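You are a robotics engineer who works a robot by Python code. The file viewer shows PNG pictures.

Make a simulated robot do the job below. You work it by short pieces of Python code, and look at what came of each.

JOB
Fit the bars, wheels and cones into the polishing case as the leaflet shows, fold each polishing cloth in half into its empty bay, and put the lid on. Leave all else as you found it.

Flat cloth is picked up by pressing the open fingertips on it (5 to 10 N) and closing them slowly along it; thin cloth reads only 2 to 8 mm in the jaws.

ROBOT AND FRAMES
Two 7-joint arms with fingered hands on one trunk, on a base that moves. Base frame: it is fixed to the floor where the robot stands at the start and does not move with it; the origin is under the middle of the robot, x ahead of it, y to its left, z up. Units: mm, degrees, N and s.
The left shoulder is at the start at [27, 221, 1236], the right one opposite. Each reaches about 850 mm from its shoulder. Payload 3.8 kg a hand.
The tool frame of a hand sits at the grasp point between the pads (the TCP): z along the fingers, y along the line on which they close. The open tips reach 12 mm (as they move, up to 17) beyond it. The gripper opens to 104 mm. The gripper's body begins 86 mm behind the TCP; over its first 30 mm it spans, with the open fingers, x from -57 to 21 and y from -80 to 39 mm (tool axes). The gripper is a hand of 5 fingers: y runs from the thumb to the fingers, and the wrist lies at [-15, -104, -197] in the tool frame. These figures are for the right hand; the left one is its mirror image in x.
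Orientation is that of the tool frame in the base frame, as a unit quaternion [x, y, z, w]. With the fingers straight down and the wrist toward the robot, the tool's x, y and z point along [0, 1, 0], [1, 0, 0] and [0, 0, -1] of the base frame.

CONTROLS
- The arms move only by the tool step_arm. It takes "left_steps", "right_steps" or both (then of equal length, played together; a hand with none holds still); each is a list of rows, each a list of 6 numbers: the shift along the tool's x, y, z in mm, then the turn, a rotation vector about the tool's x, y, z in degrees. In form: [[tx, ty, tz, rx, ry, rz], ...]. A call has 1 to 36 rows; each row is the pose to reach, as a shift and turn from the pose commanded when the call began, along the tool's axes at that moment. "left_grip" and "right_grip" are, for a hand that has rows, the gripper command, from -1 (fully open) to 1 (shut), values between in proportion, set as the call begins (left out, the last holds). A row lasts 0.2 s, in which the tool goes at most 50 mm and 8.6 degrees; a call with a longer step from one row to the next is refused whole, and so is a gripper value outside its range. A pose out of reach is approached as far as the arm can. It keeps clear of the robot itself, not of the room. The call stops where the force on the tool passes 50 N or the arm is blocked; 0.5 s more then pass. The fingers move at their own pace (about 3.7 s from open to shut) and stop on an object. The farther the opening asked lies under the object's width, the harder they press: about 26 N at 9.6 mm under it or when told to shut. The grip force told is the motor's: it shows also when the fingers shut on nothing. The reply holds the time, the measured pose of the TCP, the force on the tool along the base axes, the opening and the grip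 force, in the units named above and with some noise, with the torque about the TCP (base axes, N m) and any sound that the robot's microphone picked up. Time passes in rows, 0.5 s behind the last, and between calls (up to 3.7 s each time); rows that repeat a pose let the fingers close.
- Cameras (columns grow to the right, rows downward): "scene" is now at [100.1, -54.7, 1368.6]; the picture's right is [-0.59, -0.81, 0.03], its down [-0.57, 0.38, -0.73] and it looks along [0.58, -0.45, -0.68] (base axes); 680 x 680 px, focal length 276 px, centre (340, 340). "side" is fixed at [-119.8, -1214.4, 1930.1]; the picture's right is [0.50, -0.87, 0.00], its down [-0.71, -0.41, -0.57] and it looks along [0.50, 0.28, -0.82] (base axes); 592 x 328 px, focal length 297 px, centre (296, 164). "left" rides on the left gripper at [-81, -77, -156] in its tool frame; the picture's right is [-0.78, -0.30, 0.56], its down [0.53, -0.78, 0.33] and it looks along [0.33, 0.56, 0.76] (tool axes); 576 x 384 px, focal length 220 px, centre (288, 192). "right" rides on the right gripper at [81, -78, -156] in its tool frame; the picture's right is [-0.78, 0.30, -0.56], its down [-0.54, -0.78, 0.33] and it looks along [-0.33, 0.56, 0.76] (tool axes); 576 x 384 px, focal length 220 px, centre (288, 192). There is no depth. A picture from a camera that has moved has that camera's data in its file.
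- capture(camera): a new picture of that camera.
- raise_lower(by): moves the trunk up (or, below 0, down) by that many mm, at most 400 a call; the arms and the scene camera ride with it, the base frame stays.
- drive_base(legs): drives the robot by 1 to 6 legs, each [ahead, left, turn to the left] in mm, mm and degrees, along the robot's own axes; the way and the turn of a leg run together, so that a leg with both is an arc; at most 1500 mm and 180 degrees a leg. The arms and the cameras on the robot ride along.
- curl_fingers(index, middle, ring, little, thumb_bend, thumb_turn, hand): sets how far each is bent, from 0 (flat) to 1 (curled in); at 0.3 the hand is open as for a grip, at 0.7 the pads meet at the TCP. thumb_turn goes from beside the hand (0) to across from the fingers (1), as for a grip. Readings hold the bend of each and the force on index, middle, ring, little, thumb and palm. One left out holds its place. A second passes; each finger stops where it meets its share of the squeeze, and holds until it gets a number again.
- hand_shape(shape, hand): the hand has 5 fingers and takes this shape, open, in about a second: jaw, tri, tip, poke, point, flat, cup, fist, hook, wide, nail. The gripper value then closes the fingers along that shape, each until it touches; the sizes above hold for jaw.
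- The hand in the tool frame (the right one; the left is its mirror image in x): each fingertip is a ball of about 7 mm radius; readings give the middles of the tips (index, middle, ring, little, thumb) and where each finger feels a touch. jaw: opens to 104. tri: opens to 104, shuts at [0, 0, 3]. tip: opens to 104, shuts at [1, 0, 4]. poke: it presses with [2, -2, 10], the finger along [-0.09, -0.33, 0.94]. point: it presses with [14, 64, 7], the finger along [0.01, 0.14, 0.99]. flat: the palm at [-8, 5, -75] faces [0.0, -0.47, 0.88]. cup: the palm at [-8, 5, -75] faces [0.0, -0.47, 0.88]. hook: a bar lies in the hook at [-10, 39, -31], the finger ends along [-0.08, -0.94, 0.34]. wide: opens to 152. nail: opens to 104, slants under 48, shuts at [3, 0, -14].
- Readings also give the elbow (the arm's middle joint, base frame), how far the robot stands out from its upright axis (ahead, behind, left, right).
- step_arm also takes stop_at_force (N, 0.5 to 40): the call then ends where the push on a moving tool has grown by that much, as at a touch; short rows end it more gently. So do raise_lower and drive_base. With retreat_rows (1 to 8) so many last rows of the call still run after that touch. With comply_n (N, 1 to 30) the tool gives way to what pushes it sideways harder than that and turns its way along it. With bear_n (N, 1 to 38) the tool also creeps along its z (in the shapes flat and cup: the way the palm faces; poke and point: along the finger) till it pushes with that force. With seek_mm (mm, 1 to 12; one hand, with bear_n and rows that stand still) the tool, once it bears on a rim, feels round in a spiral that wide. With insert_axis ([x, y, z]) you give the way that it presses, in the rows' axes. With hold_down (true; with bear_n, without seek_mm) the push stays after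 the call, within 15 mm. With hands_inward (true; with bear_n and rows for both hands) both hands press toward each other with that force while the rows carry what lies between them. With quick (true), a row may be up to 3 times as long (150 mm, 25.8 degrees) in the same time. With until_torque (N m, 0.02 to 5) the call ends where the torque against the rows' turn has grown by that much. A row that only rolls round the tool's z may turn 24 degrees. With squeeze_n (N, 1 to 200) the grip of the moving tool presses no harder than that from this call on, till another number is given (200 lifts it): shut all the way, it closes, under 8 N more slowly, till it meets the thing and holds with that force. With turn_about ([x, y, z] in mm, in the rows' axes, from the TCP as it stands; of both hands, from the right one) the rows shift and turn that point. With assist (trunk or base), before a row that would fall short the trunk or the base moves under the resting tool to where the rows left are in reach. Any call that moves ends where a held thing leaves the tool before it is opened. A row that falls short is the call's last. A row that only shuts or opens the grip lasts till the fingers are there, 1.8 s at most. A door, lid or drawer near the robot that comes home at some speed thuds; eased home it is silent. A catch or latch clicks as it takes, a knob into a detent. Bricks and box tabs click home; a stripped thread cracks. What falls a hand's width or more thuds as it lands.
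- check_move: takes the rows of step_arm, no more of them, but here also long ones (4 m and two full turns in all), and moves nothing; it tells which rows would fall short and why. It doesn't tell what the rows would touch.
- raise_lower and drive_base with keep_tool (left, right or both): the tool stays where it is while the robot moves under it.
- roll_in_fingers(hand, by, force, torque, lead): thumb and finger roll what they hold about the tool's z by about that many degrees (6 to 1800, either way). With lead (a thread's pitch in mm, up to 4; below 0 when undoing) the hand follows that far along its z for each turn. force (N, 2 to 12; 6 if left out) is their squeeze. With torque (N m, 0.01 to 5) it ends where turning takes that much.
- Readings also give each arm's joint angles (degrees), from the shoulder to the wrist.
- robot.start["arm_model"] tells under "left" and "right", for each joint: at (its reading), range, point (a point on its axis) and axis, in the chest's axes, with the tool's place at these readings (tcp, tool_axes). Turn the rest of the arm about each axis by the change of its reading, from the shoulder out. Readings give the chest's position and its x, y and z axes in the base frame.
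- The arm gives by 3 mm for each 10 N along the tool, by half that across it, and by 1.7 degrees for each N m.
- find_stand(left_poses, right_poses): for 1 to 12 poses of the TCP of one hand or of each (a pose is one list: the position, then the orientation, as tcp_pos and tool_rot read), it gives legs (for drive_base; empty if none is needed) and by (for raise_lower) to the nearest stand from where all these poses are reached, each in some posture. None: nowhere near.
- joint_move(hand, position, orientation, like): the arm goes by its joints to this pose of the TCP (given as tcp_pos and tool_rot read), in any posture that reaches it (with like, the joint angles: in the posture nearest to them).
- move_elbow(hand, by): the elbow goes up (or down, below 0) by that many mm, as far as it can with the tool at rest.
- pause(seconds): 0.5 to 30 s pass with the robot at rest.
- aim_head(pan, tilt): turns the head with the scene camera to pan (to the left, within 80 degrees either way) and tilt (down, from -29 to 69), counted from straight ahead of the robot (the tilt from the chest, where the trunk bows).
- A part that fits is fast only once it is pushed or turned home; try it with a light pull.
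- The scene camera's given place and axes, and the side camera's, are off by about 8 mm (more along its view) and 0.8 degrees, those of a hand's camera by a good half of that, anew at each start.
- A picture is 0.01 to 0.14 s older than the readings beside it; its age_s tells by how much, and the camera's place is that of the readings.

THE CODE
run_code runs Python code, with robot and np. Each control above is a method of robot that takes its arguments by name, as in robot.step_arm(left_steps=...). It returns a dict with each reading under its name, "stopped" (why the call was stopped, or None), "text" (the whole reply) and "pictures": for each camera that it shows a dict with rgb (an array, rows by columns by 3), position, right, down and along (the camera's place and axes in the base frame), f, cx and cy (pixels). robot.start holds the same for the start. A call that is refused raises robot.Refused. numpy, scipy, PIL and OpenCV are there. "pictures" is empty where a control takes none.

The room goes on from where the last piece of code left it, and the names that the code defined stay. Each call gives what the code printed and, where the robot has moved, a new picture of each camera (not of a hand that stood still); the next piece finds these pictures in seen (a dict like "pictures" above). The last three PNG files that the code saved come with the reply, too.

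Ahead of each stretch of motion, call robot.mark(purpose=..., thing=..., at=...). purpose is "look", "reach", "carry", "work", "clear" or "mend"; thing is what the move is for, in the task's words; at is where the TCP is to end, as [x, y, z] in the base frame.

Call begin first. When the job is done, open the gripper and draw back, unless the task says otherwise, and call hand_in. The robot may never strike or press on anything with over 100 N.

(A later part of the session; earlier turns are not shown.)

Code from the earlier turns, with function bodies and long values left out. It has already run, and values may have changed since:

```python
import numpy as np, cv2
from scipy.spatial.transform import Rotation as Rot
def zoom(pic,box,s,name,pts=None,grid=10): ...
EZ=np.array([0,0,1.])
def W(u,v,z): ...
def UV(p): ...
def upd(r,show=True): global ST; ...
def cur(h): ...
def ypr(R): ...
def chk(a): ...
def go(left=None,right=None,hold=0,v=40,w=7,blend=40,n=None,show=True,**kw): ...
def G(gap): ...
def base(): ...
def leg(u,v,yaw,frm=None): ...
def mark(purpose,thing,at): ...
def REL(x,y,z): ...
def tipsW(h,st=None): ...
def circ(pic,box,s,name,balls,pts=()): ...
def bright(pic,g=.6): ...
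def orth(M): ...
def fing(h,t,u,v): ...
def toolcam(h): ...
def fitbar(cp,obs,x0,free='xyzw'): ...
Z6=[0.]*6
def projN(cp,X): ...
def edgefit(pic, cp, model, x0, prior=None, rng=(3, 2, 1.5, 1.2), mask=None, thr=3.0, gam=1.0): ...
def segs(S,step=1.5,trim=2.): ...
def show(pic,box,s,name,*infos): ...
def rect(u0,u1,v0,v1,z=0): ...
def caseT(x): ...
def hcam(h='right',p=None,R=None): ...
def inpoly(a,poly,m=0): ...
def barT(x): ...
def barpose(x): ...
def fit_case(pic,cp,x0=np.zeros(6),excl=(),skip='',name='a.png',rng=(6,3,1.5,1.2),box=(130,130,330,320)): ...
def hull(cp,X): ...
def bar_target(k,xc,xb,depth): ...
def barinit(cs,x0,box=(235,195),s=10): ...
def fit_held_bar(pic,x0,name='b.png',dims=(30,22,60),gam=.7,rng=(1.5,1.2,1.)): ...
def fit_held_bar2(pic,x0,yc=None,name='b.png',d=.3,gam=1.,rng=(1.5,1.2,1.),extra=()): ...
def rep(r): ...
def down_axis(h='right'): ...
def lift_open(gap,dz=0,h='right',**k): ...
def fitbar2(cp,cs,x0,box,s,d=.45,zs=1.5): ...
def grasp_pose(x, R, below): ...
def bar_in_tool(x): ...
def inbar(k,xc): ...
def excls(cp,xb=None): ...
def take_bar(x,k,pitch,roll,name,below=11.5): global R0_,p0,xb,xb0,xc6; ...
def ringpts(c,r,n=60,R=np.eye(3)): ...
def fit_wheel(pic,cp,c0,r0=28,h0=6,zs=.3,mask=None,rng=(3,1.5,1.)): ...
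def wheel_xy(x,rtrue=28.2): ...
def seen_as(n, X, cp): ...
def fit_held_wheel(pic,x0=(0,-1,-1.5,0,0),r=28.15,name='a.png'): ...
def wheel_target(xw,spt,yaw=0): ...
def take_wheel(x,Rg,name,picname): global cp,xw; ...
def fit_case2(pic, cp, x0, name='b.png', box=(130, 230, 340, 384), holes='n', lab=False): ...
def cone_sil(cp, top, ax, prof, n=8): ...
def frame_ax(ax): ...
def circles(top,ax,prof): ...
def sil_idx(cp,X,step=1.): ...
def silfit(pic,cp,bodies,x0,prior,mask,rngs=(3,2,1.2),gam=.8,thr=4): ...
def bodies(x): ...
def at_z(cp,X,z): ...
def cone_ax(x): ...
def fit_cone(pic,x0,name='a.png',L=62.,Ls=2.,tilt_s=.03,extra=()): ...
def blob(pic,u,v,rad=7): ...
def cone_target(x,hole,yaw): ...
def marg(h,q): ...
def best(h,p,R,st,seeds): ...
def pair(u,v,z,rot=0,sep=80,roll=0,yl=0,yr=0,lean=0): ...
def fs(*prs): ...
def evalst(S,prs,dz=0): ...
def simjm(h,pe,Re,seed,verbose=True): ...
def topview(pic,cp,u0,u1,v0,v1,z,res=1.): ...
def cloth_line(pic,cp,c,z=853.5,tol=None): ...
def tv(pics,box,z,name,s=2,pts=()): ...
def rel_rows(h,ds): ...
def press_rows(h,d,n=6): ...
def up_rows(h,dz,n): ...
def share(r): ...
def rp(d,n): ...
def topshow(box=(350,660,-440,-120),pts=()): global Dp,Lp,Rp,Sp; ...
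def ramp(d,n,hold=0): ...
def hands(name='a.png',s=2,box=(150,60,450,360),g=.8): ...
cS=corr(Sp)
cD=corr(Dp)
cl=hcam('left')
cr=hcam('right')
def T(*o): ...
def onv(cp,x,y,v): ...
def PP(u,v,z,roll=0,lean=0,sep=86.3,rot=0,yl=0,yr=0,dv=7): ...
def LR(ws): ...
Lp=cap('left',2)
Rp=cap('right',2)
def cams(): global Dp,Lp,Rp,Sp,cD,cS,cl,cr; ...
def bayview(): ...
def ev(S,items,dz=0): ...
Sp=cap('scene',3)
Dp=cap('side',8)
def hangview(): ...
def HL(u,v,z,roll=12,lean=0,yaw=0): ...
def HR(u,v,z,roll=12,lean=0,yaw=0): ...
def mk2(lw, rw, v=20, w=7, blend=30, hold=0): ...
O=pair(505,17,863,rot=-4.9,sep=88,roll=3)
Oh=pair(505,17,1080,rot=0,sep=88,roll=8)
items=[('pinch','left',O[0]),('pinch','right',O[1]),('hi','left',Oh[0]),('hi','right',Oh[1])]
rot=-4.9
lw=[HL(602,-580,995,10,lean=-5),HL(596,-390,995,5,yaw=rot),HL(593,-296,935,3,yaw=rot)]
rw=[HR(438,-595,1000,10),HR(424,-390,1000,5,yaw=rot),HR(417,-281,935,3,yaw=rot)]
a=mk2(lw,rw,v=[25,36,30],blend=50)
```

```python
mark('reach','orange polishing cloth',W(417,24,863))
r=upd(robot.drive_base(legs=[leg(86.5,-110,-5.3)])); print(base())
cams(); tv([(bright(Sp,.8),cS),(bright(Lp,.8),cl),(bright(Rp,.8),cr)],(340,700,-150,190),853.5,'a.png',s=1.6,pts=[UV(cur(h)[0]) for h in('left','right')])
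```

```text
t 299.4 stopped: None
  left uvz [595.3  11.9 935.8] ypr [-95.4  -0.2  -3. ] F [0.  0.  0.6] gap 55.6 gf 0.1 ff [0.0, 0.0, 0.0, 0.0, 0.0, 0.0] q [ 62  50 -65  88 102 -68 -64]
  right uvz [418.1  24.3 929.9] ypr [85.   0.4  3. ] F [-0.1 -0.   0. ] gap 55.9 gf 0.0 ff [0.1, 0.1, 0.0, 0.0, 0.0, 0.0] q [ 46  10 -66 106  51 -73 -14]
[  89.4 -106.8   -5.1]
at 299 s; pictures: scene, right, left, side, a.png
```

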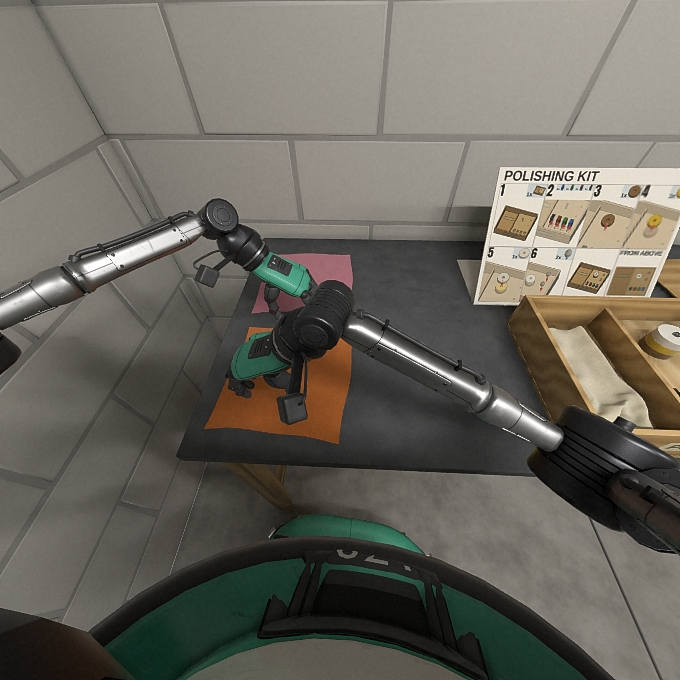

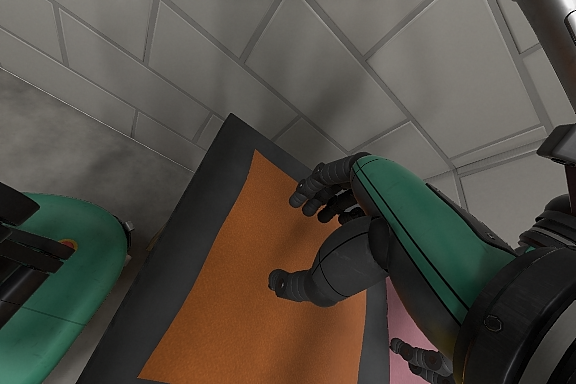

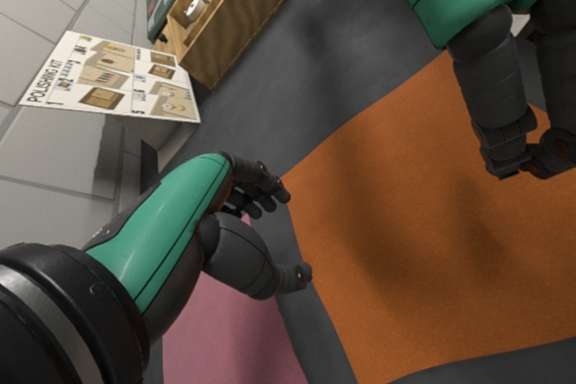

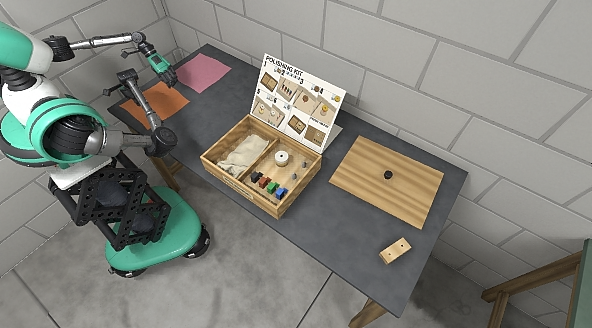

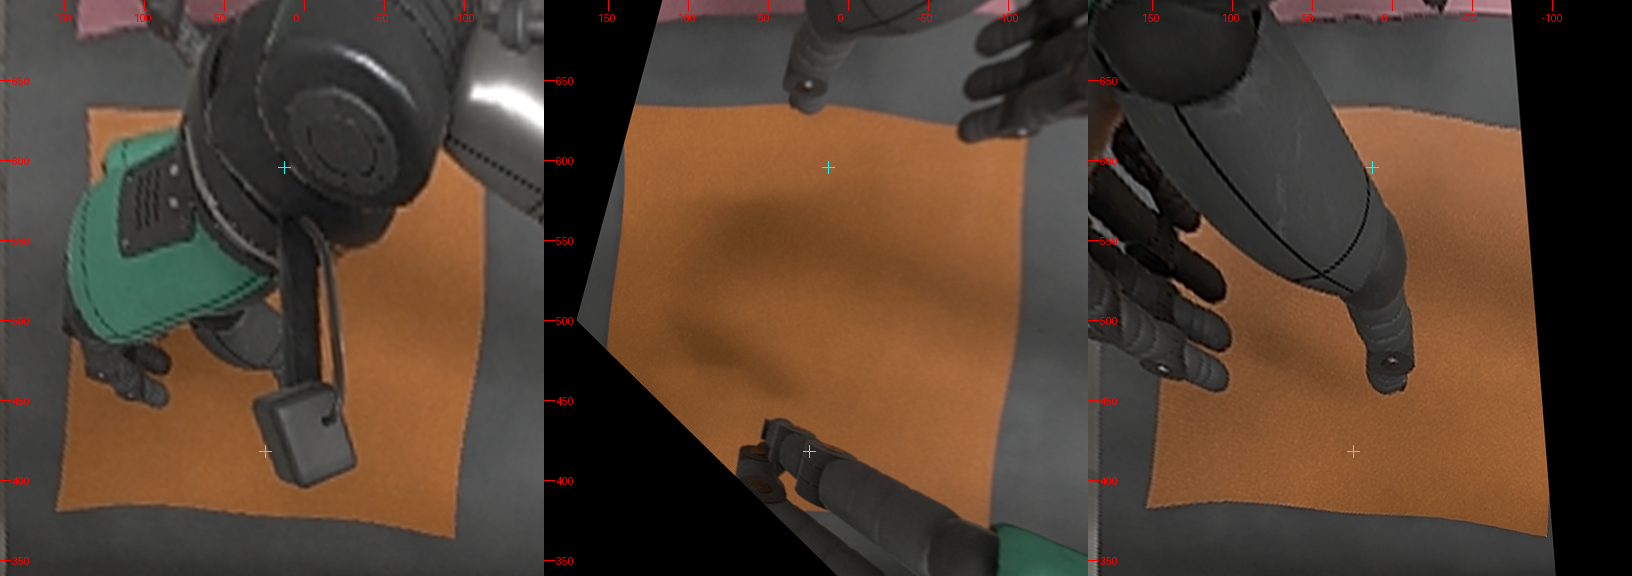

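```python
def PL(u,v,z,rot,pitch,roll=3): return (W(u,v,z),pair(0,0,0,rot=rot,roll=roll)[0][1]@Rot.from_euler('x',-pitch,degrees=True).as_matrix())
def PR(u,v,z,rot,pitch,roll=3): return (W(u,v,z),pair(0,0,0,rot=rot,roll=roll)[1][1]@Rot.from_euler('x',-pitch,degrees=True).as_matrix())
l_=PL(594,14.5,869.5,-4.5,.2); r_=PR(418,24,862,-4.5,-.6); print(ypr(l_[1]),ypr(r_[1]))
r=go(left=[l_],right=[r_],v=14)
M0={h:(np.array(r[h+'_ft_force']),np.array(r[h+'_moment'])) for h in('left','right')}
mark('work','orange polishing cloth',r_[0])
r=upd(robot.step_arm(left_steps=[Z6]*4,right_steps=[Z6]*4,bear_n=8)); share(r)
```

```text
[-94.5   0.2  -3. ] [85.5 -0.6  3. ]
t 301.2 stopped: None
  left uvz [593.1  16.3 869.5] ypr [-94.7   0.4  -3. ] F [ 0.5 -0.   1. ] gap 55.6 gf 0.0 ff [0.0, 0.1, 0.0, 0.0, 0.0, 0.1] q [ 56  48 -66  83 101 -63 -70]
  right uvz [418.1  26.4 862. ] ypr [85.3 -0.7  3. ] F [-0.2  0.1  0.4] gap 55.9 gf 0.0 ff [0.0, 0.0, 0.0, 0.1, 0.0, 0.0] q [ 41  10 -70  99  48 -66 -18]
t 302.3 stopped: None
  left uvz [593.4  15.8 867.4] ypr [-94.7   0.7  -3. ] F [-0.   0.7  5.4] gap 55.6 gf 0.0 ff [0.0, 0.0, 0.1, 0.0, 0.1, 0.0] q [ 56  48 -66  82 101 -63 -70]
  right uvz [418.1  26.4 858.9] ypr [85.3 -0.1  3.1] F [ 0.  -0.9  5.6] gap 57.0 gf 0.1 ff [6.5, 0.0, 0.0, 0.1, 0.1, 0.1] q [ 41  11 -70  99  48 -65 -19]
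  extra {'right_touch': [[10.1, 37.9, 12.1], None, None, None, None]}
left F tool [-1.5 -0.7 -8.5] M tool [-0.11, -0.08, 0.06] centre of pressure y 13 [[-5.3, 35.1, 4.3], [11.3, 36.6, 3.7], [27.2, 35.6, 0.0], [41.6, 37.9, -11.6], [0.3, -36.4, 2.7]]
right F tool [-1.7 -1.8 -8.5] M tool [-0.31, 0.05, 0.04] centre of pressure y 37 [[6.3, 35.0, 4.3], [-10.9, 34.9, 4.1], [-28.0, 36.2, 0.4], [-43.3, 37.9, -12.0], [0.1, -37.1, 2.4]]
at 302 s; pictures: scene, right, left, side
```

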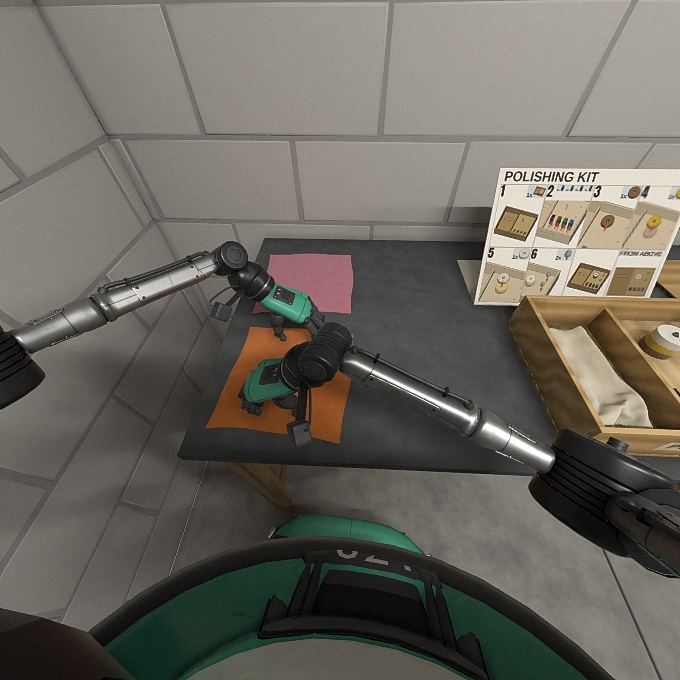

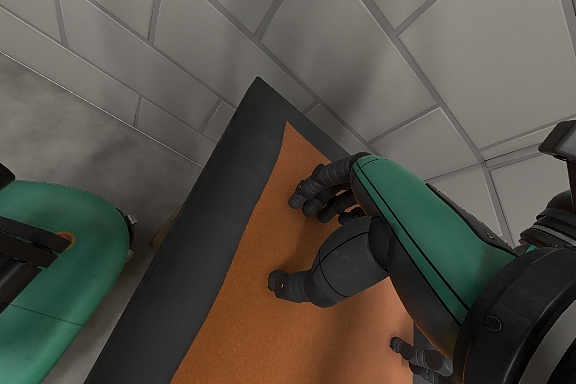

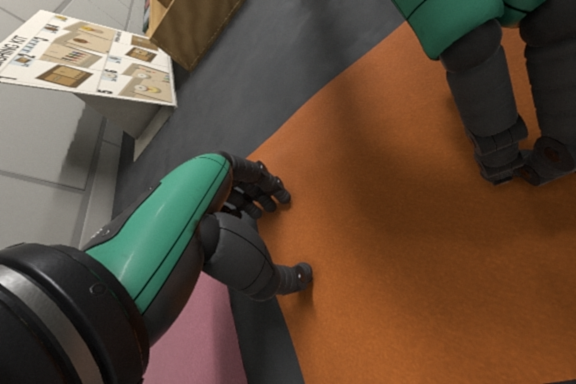

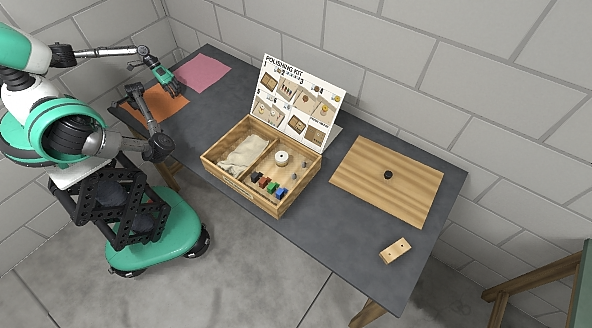

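```python
r=upd(robot.step_arm(left_steps=rp(.35,2),right_steps=rp(1.0,2),bear_n=7.5)); share(r)
```

```text
t 303.2 stopped: None
  left uvz [594.   16.3 867.7] ypr [-94.2   0.3  -3.1] F [0.2 1.6 7.7] gap 55.9 gf 5.9 ff [0.1, 0.1, 0.0, 0.0, 0.0, 0.0] q [ 56  48 -66  83 100 -62 -69]
  right uvz [417.6  25.8 858.7] ypr [85.7  0.1  3.1] F [-0.5 -1.4  7.1] gap 57.5 gf 0.2 ff [0.9, 0.1, 0.1, 0.1, 0.1, 0.0] q [ 41  11 -70  99  49 -65 -20]
  extra {'right_touch': [[10.0, 38.7, 11.8], None, None, None, None]}
left F tool [-0.1 -1.6 -6.7] M tool [0.18, -0.01, -0.03] centre of pressure y -27 [[-6.3, 34.6, 4.2], [11.3, 34.0, 3.9], [26.6, 31.6, -0.1], [41.8, 32.6, -12.3], [-0.5, -36.3, 3.4]]
right F tool [-0.1 -1.5 -6.7] M tool [0.1, 0.02, -0.05] centre of pressure y -15 [[5.8, 36.3, 3.4], [-10.9, 34.9, 4.1], [-28.0, 36.2, 0.4], [-43.3, 37.9, -12.0], [0.1, -37.1, 2.4]]
at 303 s; pictures: scene, left, side
```

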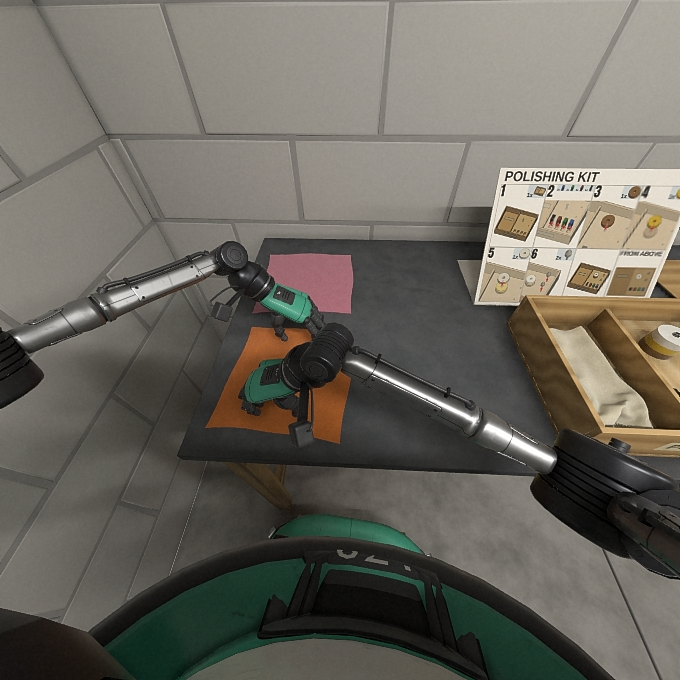

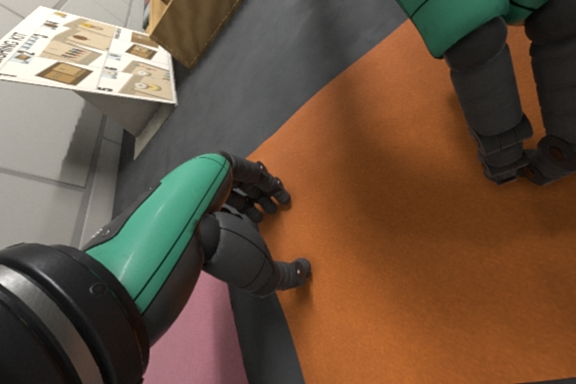

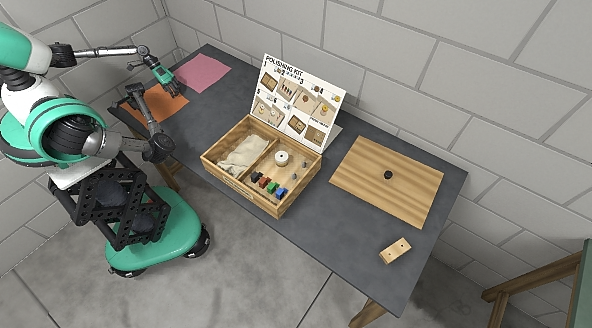

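```python
r=upd(robot.step_arm(left_steps=rp(-.2,3)+rp(0,1)+rp(.3,1)+rp(.6,5),right_steps=ramp(.8,6,4),bear_n=7,left_grip=1,right_grip=1,squeeze_n=25)); share(r)
hands('c.png',s=4,box=(215,160,375,300),g=.7)
cams(); tv([(bright(Sp,.8),cS),(bright(Lp,.8),cl),(bright(Rp,.8),cr)],(340,700,-150,190),853.5,'a.png',s=1.6)
```

```text
t 305.9 stopped: None
  left uvz [594.2  16.6 867.8] ypr [-94.2   1.4  -3.2] F [1.  1.4 8.2] gap 5.7 gf 25.2 ff [0.0, 0.0, 0.0, 0.0, 0.0, 0.0] q [ 56  48 -65  82 101 -62 -70]
  right uvz [418.   27.5 859.4] ypr [85.7  1.2  3.2] F [-0.9  0.   6.8] gap 16.7 gf 0.0 ff [4.8, 0.0, 0.1, 0.1, 0.1, 0.0] q [ 40  11 -70 100  49 -64 -20]
  extra {'right_touch': [[9.5, 13.9, 13.9], None, None, None, None]}
left F tool [ 2.5 -0.7 -7.2] M tool [-0.08, 0.02, -0.06] centre of pressure y 12 [[-6.2, 12.0, 3.8], [10.6, 7.7, 3.1], [26.6, 3.6, 1.4], [42.4, 6.0, -12.1], [-2.8, -0.1, -1.2]]
right F tool [-0.4  2.1 -6.6] M tool [-0.2, 0.08, 0.03] centre of pressure y 30 [[6.0, 12.1, 4.9], [-10.6, 0.1, 4.0], [-28.7, 0.3, 0.6], [-42.8, 2.8, -12.2], [-0.6, -37.7, 2.6]]
at 306 s; pictures: scene, right, left, side, c.png, a.png
```

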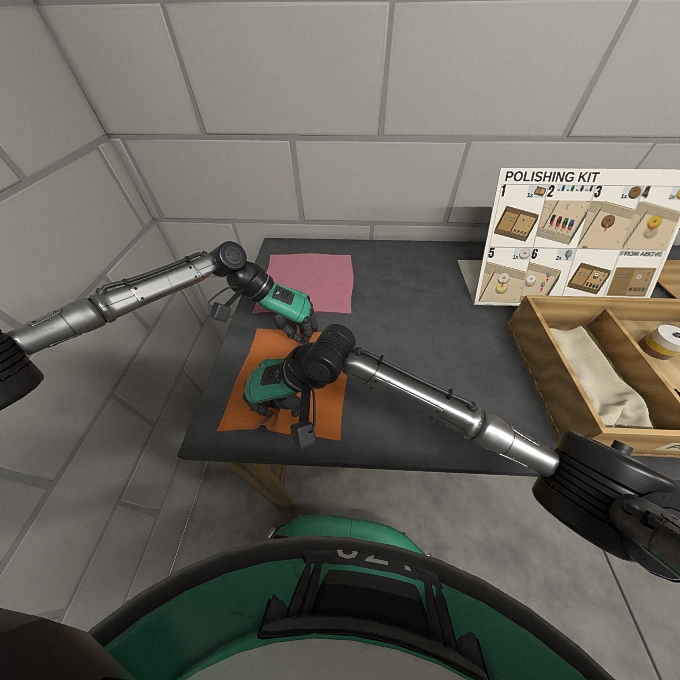

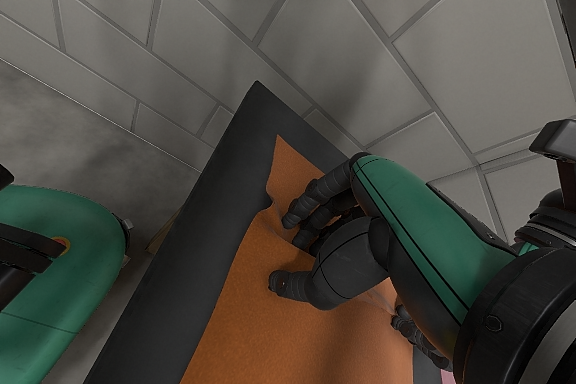

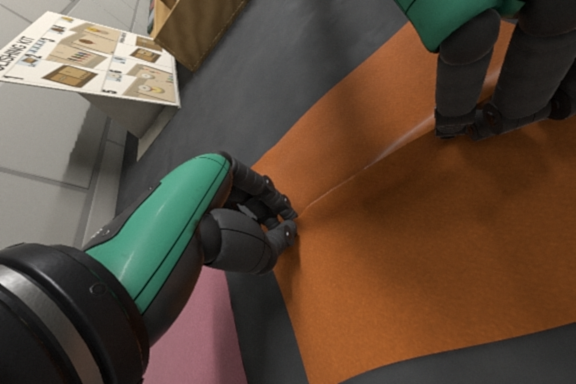

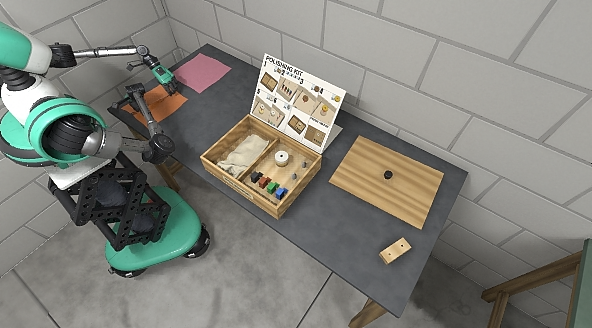

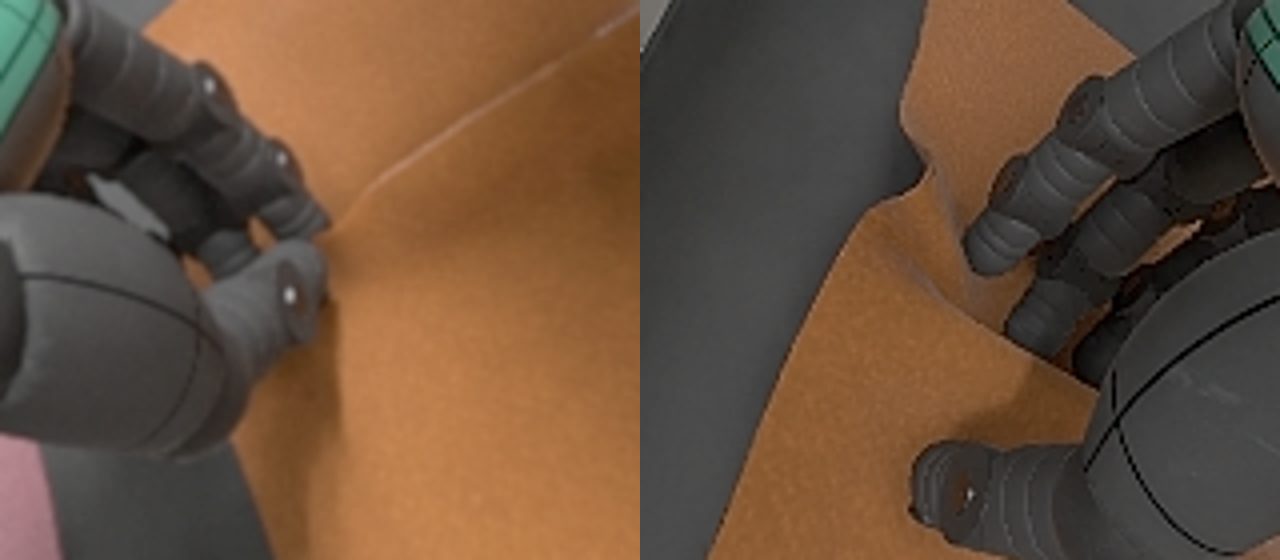

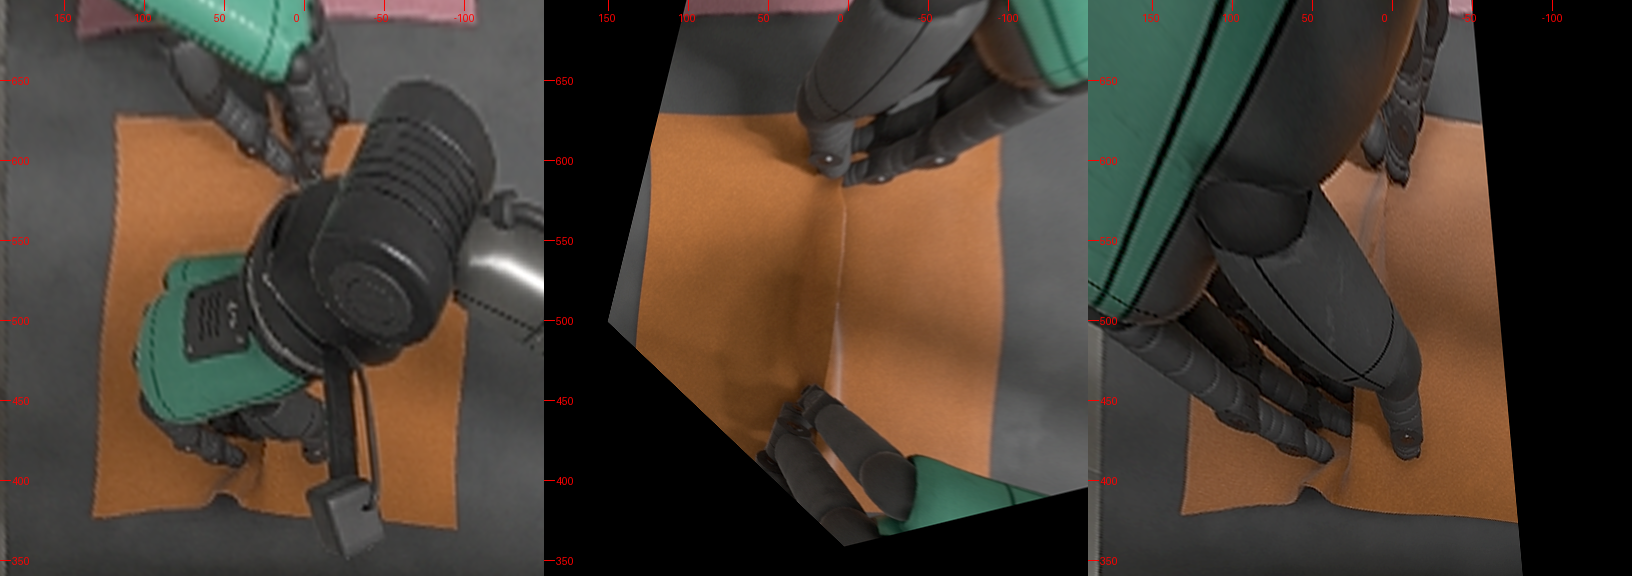

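```python
r=upd(robot.step_arm(right_steps=rp(1.3,8),bear_n=6,right_grip=1,squeeze_n=25)); share(r)
hands('c.png',s=4,box=(215,160,375,300),g=.7)
```

```text
t 307.9 stopped: None
  left uvz [593.3  15.8 868. ] ypr [-94.5   1.4  -3. ] F [-2.3  1.3  8.9] gap 1.9 gf 24.8 ff [1.3, 0.0, 0.0, 0.0, 0.1, 0.0] q [ 56  48 -65  82 101 -63 -70]
  right uvz [418.1  25.9 858.9] ypr [85.7  2.5  3.2] F [ 0.8 -1.5  5.8] gap 0.0 gf 25.4 ff [0.0, 0.1, 0.0, 0.0, 0.0, 0.0] q [ 40  12 -69 100  50 -62 -21]
  extra {'left_touch': [[-6.0, 13.9, 12.8], None, None, None, None]}
left F tool [-1.9 -0.7 -7.9] M tool [-0.16, -0.06, 0.0] centre of pressure y 20 [[-3.2, 12.3, 4.8], [11.1, 5.0, 3.2], [27.0, 1.6, 1.7], [42.9, 4.1, -12.4], [-1.7, 1.1, -1.3]]
right F tool [-1.5 -1.1 -6.3] M tool [0.08, -0.07, 0.02] centre of pressure y -13 [[5.5, -4.3, 1.7], [-10.0, -3.9, 2.3], [-28.7, 0.3, 0.6], [-42.8, 2.8, -12.2], [0.4, -14.6, 2.2]]
at 308 s; pictures: scene, right, left, side, c.png
```

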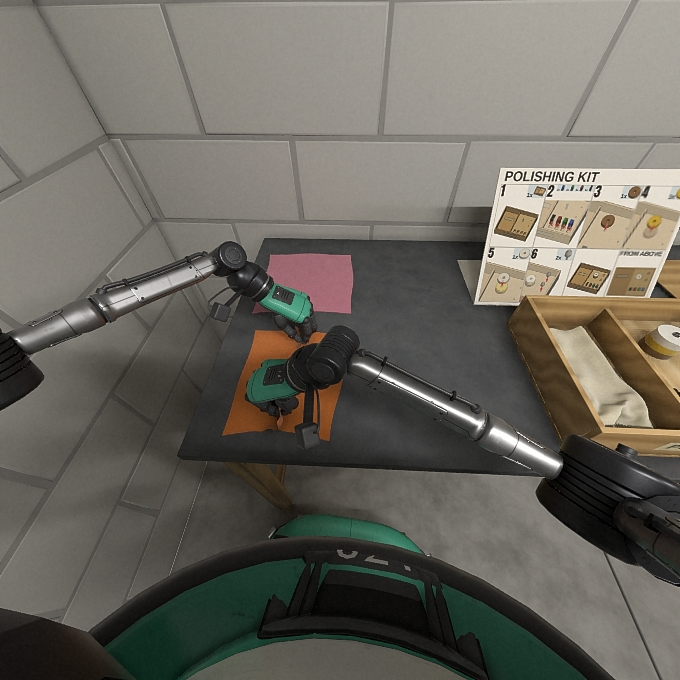

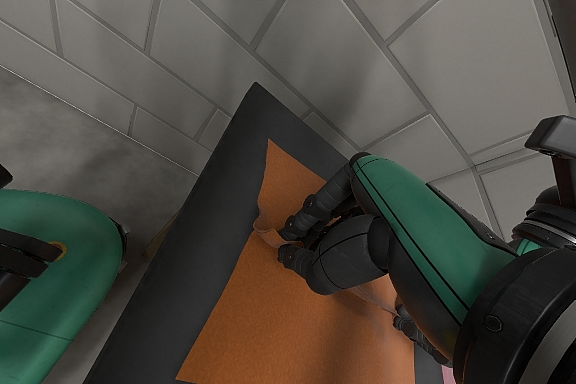

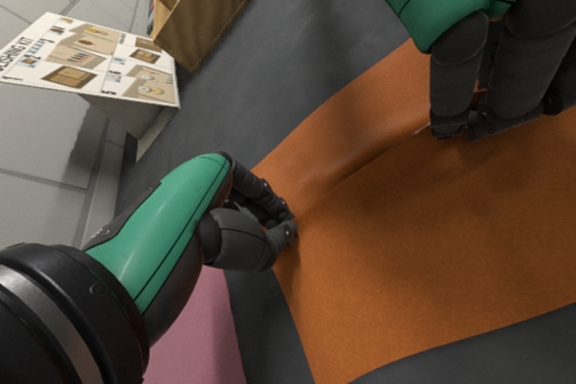

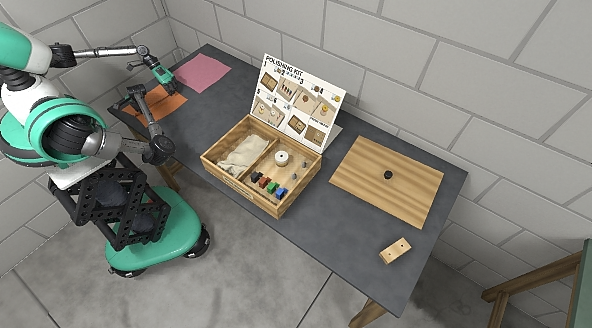

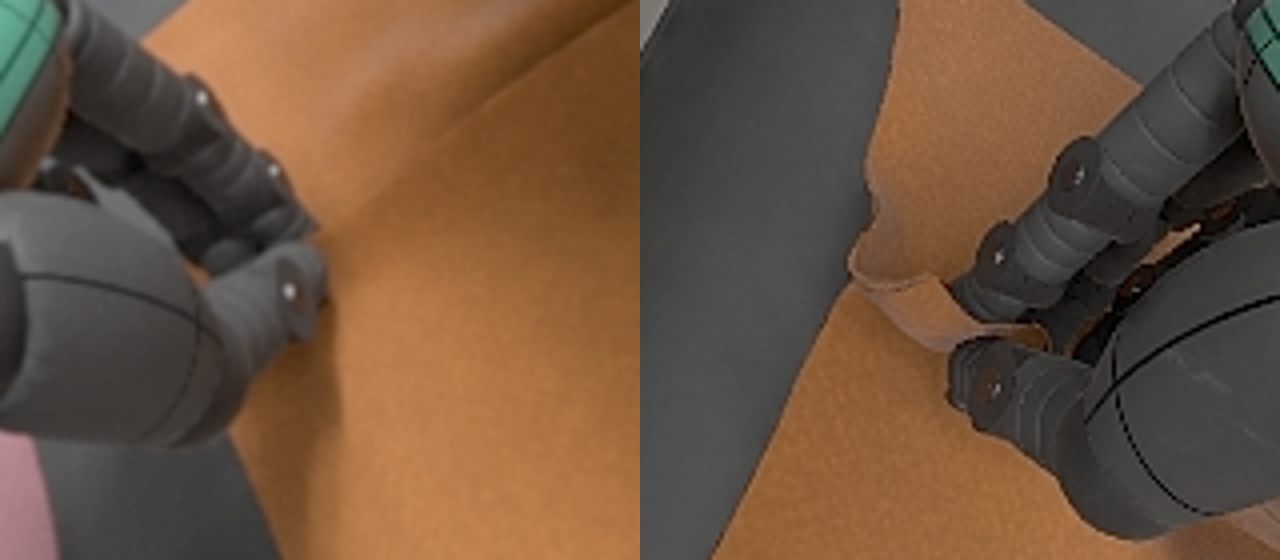

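```python
mark('carry','orange polishing cloth',cur('right')[0]+38*EZ)
r=go(left=[(cur('left')[0]+38*EZ,cur('left')[1])],right=[(cur('right')[0]+34*EZ,cur('right')[1])],v=8)
print(r['left_fingertips'],r['right_fingertips'])
cams()
zoom(bright(Rp,.7),(240,180,460,384),4,'a.png',grid=10)
zoom(bright(Sp,.8),(200,270,370,450),5,'b.png',grid=0)
zoom(bright(Lp,.8),(230,100,500,370),3.5,'c.png',grid=10)
```

```text
t 309.6 stopped: None
  left uvz [594.   16.4 901.3] ypr [-94.4   1.1  -3. ] F [-0.3  0.5  0.4] gap 1.6 gf 25.2 ff [0.0, 0.0, 0.0, 0.1, 0.1, 0.0] q [ 58  50 -64  86 101 -65 -67]
  right uvz [418.7  25.7 890.1] ypr [85.6  2.5  3. ] F [ 0.1 -0.3  0.1] gap 0.0 gf 24.6 ff [0.0, 0.0, 0.1, 0.0, 0.0, 0.0] q [ 42  12 -68 103  51 -66 -18]
[[-3.2, 12.3, 4.8], [11.1, 5.0, 3.2], [27.0, 1.6, 1.7], [42.8, 2.6, -11.9], [-1.7, 1.1, -1.3]] [[5.8, -3.4, 1.7], [-10.0, -3.0, 3.0], [-28.7, 0.3, 0.6], [-42.8, 2.8, -12.2], [0.4, -14.6, 2.2]]
at 310 s; pictures: scene, right, left, side, a.png, b.png, c.png
```

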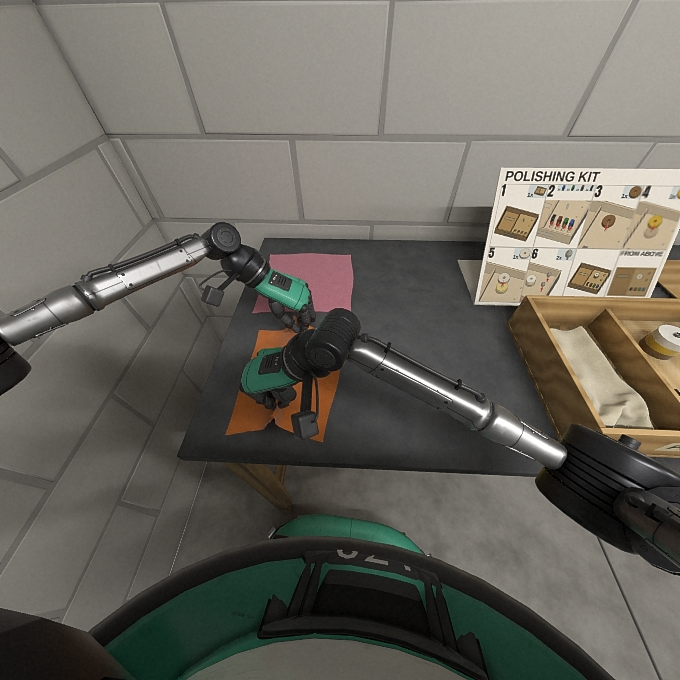

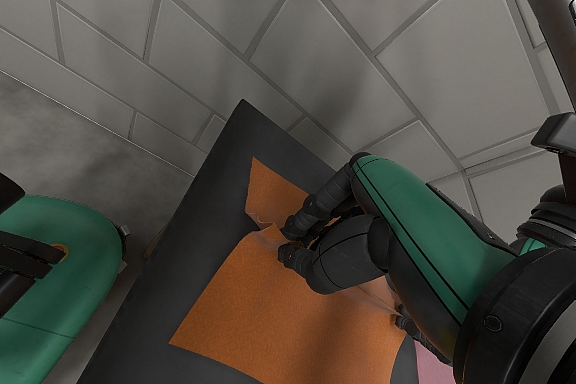

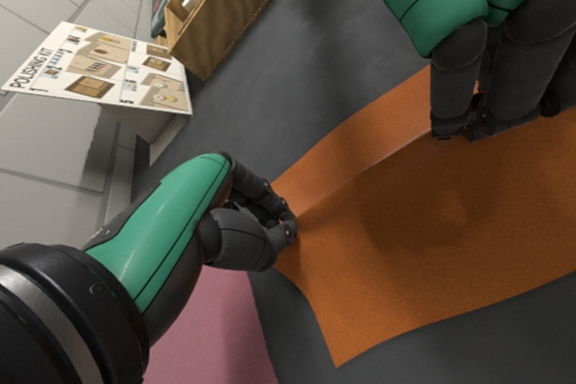

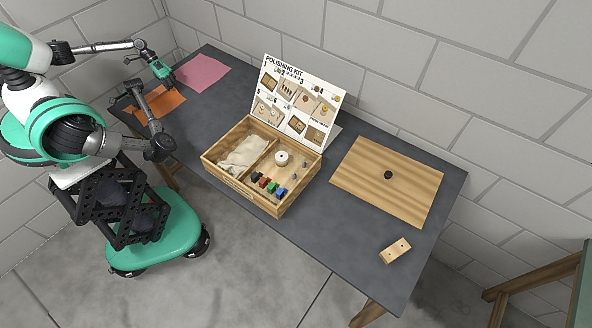

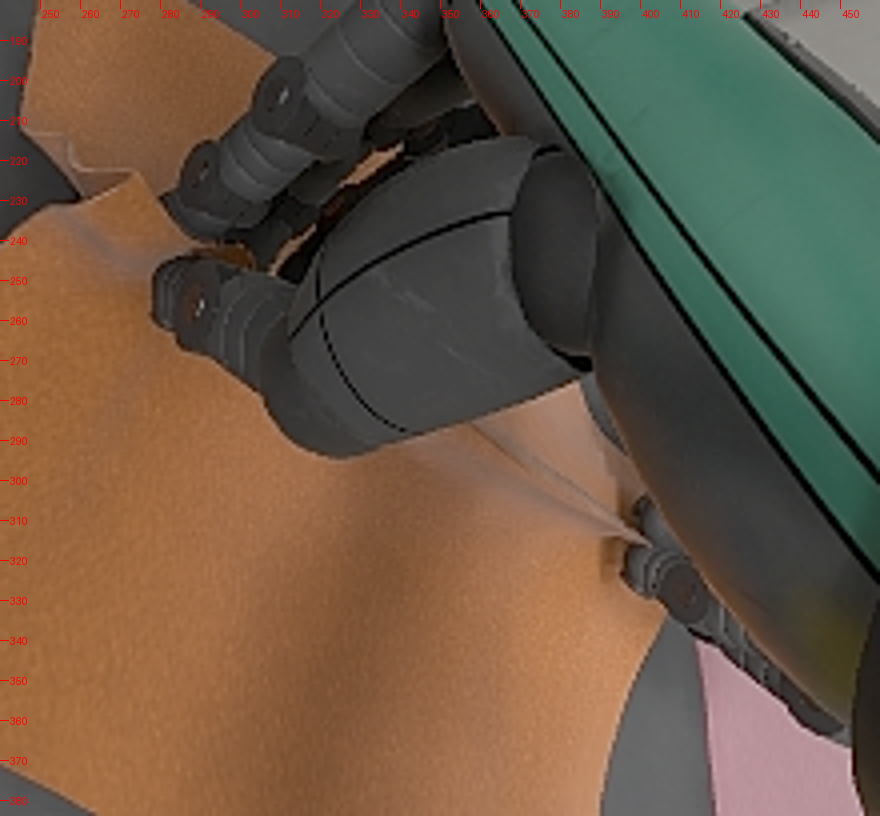

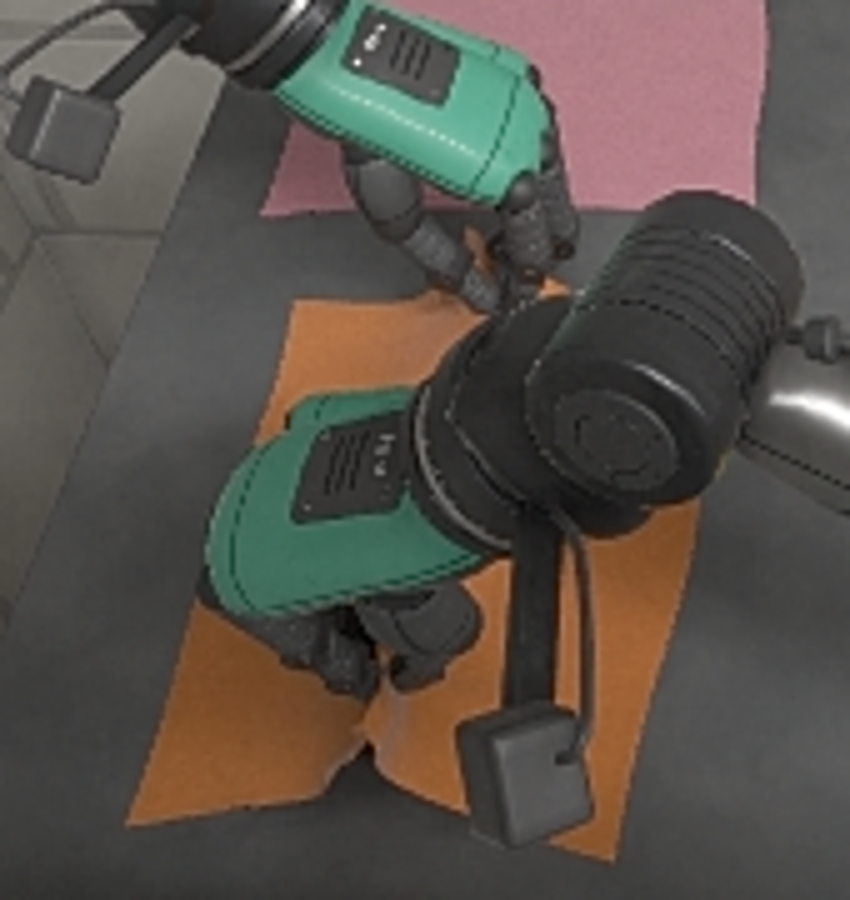

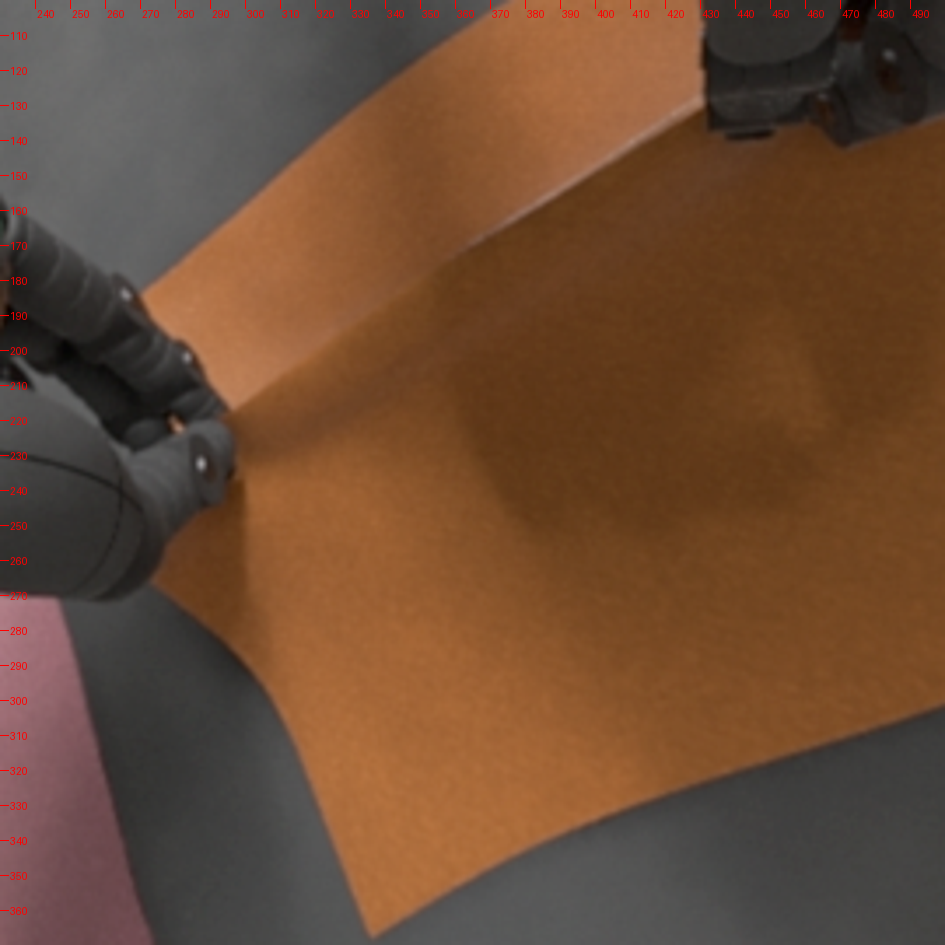

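```python
lw=[HL(596,12,990,4,yaw=-3),HL(603,-55,1092,9)]
rw=[HR(421,26,988,4,yaw=-3),HR(429,-48,1088,9)]
a=mk2(lw,rw,v=[16,20],blend=35); chk(a)
mark('carry','orange polishing cloth',rw[-1][0])
r=upd(robot.step_arm(**a)); print(r['left_fingertips'],r['right_fingertips'])
cams()
zoom(bright(Rp,.7),(170,170,440,360),4.4,'a.png',grid=10)
zoom(bright(Sp,.8),(250,260,390,440),5,'b.png',grid=10)
zoom(bright(Lp,.8),(240,80,576,320),3.5,'c.png',grid=10)
```

```text
14 rows: every row is in reach
left fingertips at the last pose, as now bent (base frame): [[589.0, -133.0, 1088.0], [603.0, -128.0, 1093.0], [619.0, -127.0, 1097.0], [633.0, -129.0, 1112.0], [590.0, -122.0, 1094.0]]
right fingertips at the last pose, as now bent (base frame): [[414.0, -100.0, 1079.0], [430.0, -103.0, 1081.0], [448.0, -101.0, 1085.0], [461.0, -101.0, 1101.0], [419.0, -113.0, 1080.0]]
t 313.0 stopped: None
  left uvz [ 602.8  -50.7 1093.4] ypr [-90.1   0.   -8.9] F [-0.9 -0.4  0.6] gap 1.6 gf 25.0 ff [0.0, 0.1, 0.0, 0.1, 0.0, 0.1] q [ 77  45 -61  96  97 -74 -41]
  right uvz [ 428.9  -48.1 1081.8] ypr [90.1 -0.1  9. ] F [ 0.4 -0.1  0.2] gap 0.0 gf 25.8 ff [0.0, 0.0, 0.0, 0.0, 0.0, 0.0] q [ 58  16 -51 119  68 -90 -15]
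[[-3.2, 12.3, 4.8], [11.1, 5.0, 3.2], [27.0, 1.6, 1.7], [42.8, 2.6, -11.9], [-2.9, 1.1, -0.7]] [[5.8, -3.4, 1.7], [-10.3, -2.9, 3.7], [-28.7, 0.3, 0.6], [-42.8, 2.8, -12.2], [0.4, -14.6, 2.2]]
at 314 s; pictures: scene, right, left, side, a.png, b.png, c.png
```

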